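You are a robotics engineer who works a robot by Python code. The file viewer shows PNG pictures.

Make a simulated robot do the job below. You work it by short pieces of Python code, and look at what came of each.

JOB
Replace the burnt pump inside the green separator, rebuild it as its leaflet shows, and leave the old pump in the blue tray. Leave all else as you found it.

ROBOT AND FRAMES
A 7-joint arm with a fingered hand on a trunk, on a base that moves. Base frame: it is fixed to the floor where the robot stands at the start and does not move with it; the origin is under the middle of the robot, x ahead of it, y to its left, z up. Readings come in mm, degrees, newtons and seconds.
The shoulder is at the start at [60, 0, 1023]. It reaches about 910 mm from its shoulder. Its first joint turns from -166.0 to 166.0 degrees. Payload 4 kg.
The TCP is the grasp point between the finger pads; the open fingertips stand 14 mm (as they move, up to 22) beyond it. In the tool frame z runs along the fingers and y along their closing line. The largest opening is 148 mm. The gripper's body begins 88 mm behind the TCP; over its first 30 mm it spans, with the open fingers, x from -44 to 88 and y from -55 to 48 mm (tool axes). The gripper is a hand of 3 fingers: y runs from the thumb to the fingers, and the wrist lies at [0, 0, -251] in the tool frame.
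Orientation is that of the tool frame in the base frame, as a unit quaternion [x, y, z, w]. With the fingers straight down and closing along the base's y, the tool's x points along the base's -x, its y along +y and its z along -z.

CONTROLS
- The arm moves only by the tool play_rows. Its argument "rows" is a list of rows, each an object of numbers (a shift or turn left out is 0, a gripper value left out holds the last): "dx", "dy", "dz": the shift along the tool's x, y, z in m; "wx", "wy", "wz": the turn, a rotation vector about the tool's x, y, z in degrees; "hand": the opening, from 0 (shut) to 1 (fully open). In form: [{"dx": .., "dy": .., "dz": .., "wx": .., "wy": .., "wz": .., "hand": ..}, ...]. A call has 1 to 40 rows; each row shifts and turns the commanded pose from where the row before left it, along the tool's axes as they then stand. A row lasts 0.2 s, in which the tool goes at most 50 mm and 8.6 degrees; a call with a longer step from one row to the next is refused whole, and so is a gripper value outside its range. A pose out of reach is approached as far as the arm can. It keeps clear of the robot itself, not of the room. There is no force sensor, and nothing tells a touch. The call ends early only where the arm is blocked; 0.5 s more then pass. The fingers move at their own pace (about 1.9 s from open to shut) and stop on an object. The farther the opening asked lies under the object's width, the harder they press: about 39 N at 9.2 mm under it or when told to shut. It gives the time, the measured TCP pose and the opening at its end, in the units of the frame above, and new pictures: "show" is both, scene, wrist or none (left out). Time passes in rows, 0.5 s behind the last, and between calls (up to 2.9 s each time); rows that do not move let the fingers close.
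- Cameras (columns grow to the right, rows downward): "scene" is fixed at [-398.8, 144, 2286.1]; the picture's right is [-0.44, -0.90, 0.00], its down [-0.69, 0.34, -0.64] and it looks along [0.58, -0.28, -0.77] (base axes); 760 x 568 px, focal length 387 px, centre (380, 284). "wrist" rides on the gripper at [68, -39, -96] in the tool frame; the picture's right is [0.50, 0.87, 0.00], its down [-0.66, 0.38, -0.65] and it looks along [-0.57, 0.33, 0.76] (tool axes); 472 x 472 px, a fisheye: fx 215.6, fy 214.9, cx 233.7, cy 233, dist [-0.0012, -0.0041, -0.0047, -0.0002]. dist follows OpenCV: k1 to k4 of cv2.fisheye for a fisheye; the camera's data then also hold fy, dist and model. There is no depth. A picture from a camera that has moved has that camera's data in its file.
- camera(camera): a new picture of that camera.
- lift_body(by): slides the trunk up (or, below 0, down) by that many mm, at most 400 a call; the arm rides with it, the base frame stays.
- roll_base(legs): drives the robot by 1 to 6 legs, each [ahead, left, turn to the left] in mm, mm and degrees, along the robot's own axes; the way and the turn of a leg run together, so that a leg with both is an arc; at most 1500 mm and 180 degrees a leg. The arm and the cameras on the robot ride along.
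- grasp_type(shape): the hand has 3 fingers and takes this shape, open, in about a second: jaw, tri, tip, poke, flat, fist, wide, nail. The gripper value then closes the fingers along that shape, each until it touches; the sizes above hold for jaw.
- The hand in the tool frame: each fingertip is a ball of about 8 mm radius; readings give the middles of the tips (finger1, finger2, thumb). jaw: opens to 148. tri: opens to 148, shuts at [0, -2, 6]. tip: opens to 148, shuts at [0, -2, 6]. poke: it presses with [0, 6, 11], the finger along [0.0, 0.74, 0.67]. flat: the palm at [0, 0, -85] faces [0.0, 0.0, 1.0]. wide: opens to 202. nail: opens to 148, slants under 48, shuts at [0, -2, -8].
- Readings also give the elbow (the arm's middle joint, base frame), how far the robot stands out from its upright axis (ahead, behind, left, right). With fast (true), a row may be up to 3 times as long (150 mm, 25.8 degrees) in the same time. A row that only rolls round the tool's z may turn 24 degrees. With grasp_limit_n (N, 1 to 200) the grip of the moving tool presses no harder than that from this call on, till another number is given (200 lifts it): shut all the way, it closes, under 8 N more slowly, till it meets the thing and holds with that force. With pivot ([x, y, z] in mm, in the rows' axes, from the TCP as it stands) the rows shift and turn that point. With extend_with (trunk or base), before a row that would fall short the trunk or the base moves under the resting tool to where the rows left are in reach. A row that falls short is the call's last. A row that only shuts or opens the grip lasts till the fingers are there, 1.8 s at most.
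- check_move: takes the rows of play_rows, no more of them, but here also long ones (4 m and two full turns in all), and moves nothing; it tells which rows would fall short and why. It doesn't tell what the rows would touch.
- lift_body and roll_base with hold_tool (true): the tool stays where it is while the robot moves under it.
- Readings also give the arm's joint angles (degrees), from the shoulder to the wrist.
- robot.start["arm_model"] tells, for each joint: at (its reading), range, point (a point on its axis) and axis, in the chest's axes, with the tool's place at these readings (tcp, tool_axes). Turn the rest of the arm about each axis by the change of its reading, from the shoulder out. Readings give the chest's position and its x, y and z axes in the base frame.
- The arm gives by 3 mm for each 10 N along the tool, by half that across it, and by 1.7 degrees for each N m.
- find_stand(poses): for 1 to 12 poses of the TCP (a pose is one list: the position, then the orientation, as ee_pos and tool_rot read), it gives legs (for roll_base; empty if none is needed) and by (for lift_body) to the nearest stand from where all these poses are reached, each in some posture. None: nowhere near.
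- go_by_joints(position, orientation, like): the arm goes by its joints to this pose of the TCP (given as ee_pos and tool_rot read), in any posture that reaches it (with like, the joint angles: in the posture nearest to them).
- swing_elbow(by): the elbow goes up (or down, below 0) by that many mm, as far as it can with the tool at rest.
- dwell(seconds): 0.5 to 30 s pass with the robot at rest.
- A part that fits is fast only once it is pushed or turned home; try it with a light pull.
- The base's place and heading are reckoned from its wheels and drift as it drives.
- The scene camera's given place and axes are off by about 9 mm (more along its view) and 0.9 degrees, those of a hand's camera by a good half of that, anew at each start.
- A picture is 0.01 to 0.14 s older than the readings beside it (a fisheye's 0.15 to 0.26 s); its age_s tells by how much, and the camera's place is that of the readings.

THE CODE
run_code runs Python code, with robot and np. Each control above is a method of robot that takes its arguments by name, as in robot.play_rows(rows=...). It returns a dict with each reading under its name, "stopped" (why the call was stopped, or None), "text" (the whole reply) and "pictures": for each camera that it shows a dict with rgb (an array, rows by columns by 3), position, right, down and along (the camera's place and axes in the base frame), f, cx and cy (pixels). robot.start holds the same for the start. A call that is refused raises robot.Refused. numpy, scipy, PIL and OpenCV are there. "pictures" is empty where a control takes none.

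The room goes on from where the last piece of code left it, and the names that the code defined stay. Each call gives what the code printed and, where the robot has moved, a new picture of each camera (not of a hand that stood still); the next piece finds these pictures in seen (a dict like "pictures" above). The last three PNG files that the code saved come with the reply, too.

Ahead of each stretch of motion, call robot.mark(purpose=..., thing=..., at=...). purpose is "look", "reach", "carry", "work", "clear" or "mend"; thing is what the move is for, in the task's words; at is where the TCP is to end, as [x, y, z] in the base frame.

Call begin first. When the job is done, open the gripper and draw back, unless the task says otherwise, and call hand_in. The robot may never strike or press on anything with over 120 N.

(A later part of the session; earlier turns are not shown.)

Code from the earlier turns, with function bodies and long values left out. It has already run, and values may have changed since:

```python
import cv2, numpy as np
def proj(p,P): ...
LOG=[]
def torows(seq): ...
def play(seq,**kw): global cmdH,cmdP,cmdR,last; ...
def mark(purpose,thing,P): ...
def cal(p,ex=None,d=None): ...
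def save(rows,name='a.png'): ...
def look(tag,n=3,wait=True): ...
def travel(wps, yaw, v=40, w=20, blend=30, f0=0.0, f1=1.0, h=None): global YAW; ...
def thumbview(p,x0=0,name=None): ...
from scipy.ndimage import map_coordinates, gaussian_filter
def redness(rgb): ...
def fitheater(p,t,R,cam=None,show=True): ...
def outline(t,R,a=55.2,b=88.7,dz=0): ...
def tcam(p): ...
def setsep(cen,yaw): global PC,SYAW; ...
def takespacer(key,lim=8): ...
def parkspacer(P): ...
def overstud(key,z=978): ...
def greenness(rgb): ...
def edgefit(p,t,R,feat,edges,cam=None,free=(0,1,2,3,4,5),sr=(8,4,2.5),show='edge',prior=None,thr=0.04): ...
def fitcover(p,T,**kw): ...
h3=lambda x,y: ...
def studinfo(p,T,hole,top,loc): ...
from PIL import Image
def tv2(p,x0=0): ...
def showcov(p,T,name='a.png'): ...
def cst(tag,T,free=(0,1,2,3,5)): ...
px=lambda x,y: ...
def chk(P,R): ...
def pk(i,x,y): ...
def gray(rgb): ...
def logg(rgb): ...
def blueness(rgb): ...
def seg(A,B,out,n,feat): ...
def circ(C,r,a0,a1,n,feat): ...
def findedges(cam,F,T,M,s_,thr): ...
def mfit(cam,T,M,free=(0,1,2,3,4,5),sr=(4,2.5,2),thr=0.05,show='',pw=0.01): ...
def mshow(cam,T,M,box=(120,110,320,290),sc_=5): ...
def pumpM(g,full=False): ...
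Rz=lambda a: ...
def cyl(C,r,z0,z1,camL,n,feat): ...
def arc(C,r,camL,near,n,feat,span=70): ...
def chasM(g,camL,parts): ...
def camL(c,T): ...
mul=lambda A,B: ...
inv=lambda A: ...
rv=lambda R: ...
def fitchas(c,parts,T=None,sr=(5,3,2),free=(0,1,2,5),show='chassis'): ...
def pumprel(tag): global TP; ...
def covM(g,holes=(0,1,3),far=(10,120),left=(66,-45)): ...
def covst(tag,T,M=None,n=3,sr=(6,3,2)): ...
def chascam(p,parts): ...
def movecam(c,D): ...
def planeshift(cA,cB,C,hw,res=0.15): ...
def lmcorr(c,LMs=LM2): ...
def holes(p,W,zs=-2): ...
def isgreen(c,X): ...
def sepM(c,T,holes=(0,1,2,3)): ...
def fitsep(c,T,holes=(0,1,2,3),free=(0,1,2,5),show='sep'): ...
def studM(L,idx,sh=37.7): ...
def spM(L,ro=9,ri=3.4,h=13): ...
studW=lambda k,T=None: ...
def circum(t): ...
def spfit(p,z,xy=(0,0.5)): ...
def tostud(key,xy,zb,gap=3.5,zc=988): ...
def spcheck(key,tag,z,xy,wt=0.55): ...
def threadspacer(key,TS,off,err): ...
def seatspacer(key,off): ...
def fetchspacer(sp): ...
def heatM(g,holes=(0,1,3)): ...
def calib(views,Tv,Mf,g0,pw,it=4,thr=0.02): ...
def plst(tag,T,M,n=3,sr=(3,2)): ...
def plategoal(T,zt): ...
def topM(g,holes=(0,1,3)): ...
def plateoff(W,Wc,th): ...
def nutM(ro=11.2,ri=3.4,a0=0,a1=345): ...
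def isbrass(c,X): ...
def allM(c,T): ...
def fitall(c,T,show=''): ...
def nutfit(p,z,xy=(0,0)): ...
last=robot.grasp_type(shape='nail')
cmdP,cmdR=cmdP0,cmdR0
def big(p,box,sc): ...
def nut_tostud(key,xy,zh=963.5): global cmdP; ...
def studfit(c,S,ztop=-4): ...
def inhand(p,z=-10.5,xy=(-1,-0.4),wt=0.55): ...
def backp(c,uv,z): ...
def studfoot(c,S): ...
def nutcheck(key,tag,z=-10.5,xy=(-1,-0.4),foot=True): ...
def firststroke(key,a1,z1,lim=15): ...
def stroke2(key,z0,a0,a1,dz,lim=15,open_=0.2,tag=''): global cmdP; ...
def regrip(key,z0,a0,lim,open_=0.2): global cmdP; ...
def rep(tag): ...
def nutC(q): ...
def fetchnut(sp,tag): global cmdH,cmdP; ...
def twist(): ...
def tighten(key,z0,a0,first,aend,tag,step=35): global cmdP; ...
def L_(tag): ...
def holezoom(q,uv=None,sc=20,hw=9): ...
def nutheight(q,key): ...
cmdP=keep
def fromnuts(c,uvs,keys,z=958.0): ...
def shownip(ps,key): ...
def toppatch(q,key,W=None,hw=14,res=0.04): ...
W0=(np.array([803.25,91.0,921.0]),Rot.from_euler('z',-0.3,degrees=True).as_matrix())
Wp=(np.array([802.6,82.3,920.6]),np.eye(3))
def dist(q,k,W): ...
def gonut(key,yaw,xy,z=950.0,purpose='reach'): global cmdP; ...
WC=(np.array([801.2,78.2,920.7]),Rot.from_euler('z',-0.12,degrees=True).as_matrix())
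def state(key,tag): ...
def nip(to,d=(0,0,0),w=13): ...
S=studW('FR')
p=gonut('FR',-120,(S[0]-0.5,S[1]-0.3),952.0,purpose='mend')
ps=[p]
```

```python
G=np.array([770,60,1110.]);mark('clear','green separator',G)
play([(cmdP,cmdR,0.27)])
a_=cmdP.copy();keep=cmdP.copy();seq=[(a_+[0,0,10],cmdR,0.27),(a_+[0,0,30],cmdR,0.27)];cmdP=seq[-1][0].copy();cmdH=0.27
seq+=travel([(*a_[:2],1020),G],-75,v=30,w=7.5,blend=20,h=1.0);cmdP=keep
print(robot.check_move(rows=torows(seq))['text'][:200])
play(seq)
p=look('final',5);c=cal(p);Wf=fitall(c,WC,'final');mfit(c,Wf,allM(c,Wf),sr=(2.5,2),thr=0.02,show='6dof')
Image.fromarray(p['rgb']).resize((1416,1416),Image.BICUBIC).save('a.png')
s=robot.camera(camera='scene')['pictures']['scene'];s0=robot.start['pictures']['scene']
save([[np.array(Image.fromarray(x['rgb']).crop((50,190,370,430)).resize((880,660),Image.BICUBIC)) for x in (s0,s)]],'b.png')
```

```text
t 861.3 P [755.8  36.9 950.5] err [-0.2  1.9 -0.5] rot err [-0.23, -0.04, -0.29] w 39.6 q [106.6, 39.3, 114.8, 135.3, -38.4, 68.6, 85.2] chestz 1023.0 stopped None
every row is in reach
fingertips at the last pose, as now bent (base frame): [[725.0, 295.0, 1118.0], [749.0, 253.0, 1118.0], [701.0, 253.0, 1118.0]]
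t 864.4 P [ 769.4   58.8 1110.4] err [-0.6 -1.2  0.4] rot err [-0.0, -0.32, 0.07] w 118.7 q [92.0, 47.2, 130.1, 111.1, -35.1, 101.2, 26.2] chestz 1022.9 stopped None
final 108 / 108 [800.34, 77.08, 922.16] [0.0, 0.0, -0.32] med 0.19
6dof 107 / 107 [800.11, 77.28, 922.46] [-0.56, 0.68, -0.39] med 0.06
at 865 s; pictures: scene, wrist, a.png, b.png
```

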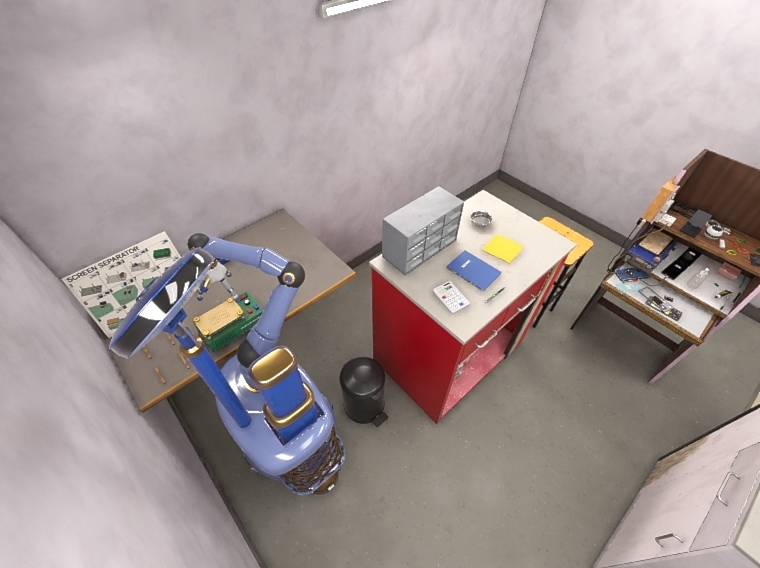

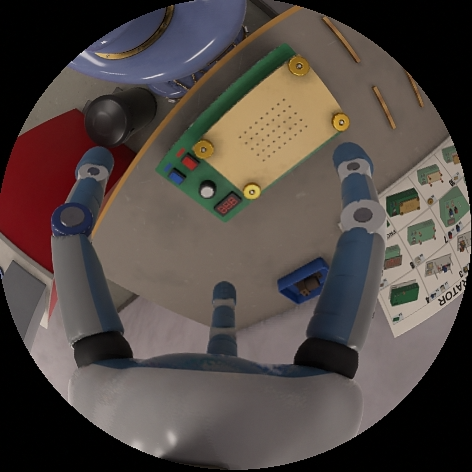

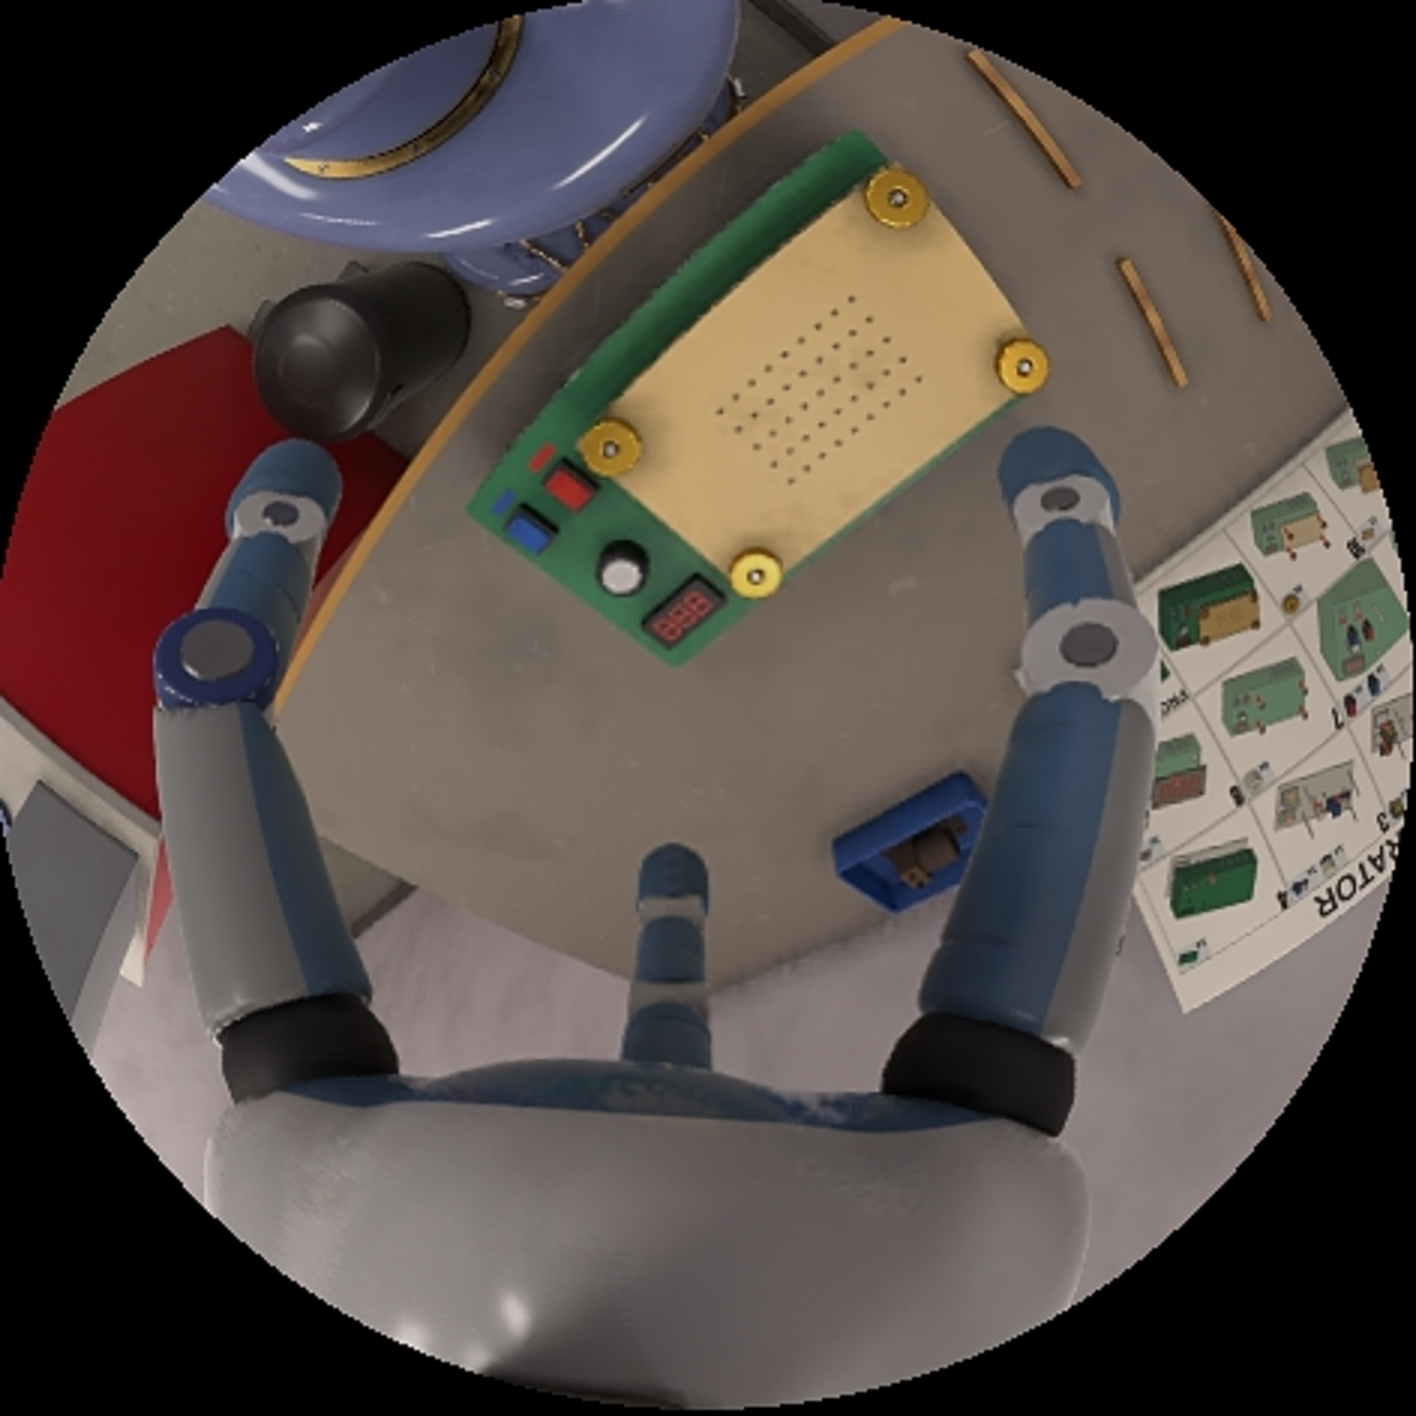

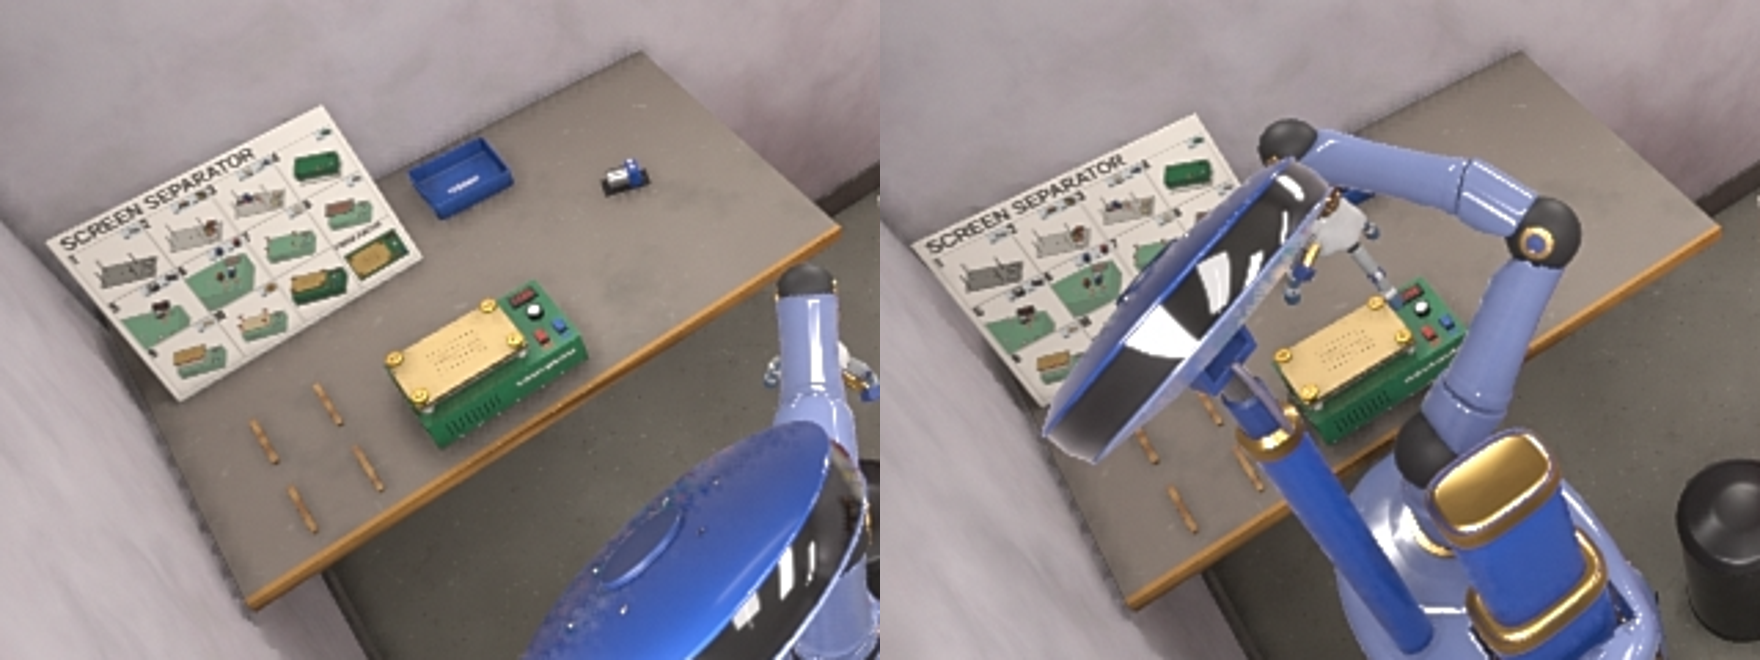

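```python
def panel(q,W):
    c=cal(q);Wc=fitall(c,fitall(c,W));g=np.arange(80,-80,-0.25);h=np.arange(-40,-135,-0.25);U,V=np.meshgrid(g,h,indexing='ij')
    uv=proj(c,Wc[0]+np.c_[U.ravel(),V.ravel(),np.full(U.size,6.)]@Wc[1].T)
    im=np.stack([map_coordinates(q['rgb'][...,k].astype(float),[uv[:,1],uv[:,0]],order=3).reshape(U.shape) for k in range(3)],-1)
    return (np.clip(im/255,0,1)**0.7*255).astype(np.uint8)
save([[panel(LOG[15],W0),panel(L_('nutA s4 start'),Wp),panel(LOG[6],W0),panel(L_('final'),WC),panel(L_('relaxed'),WC)]],'a.png')
save([[s0['rgb'],s['rgb']]],'b.png')
```

```text
at 865 s; pictures: a.png, b.png
```

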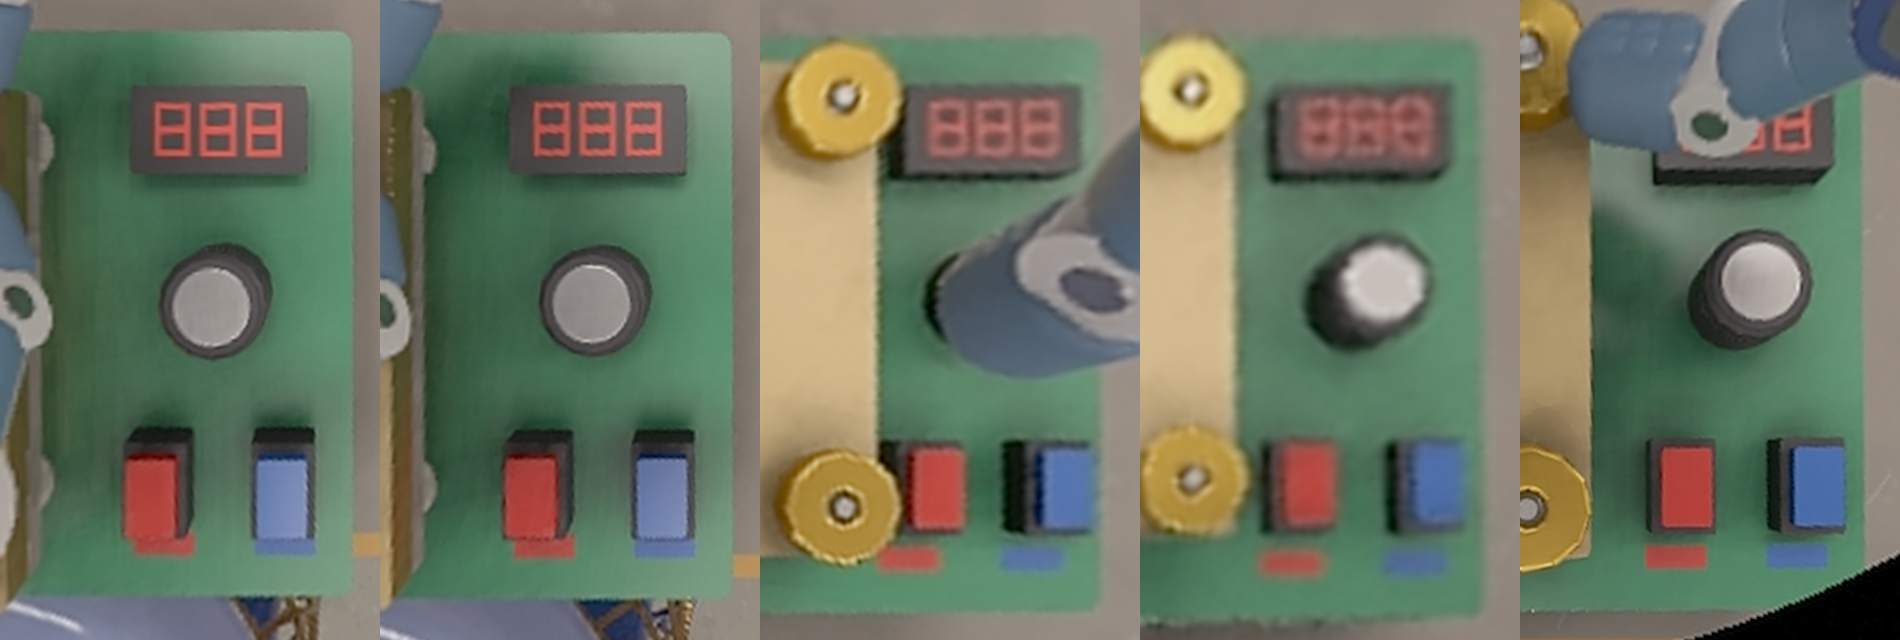

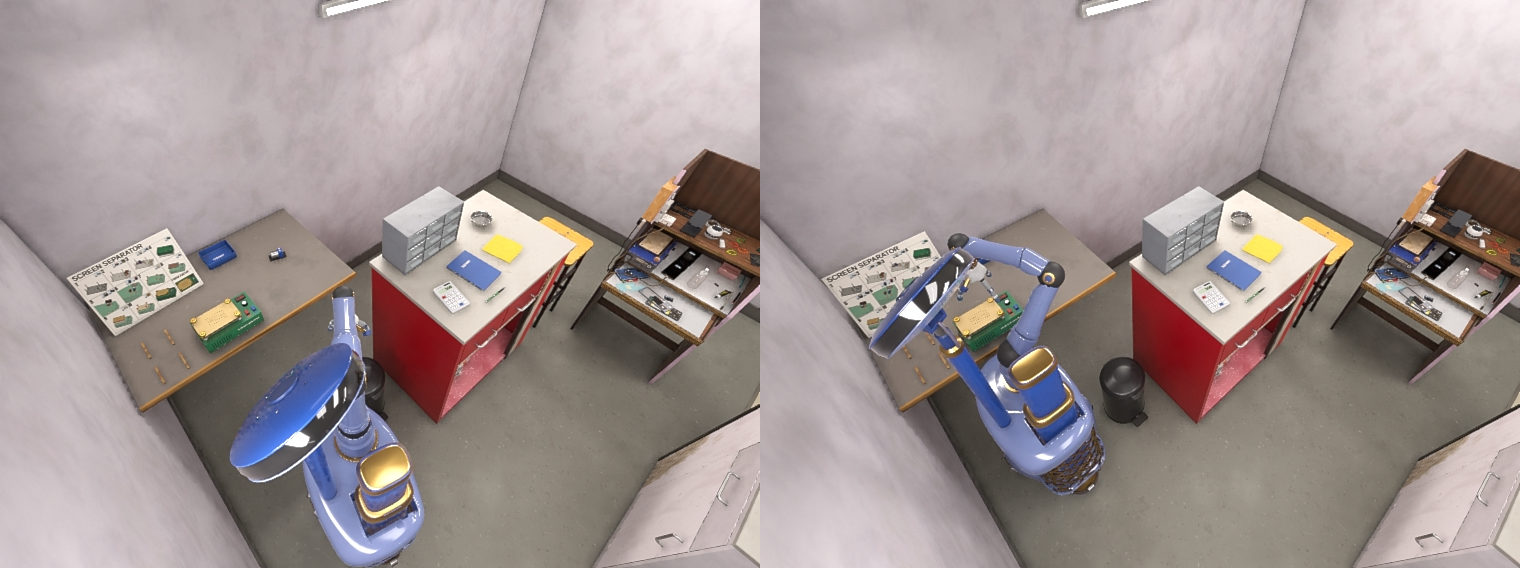

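Request:
hand_in()

```text
Handed in.
```

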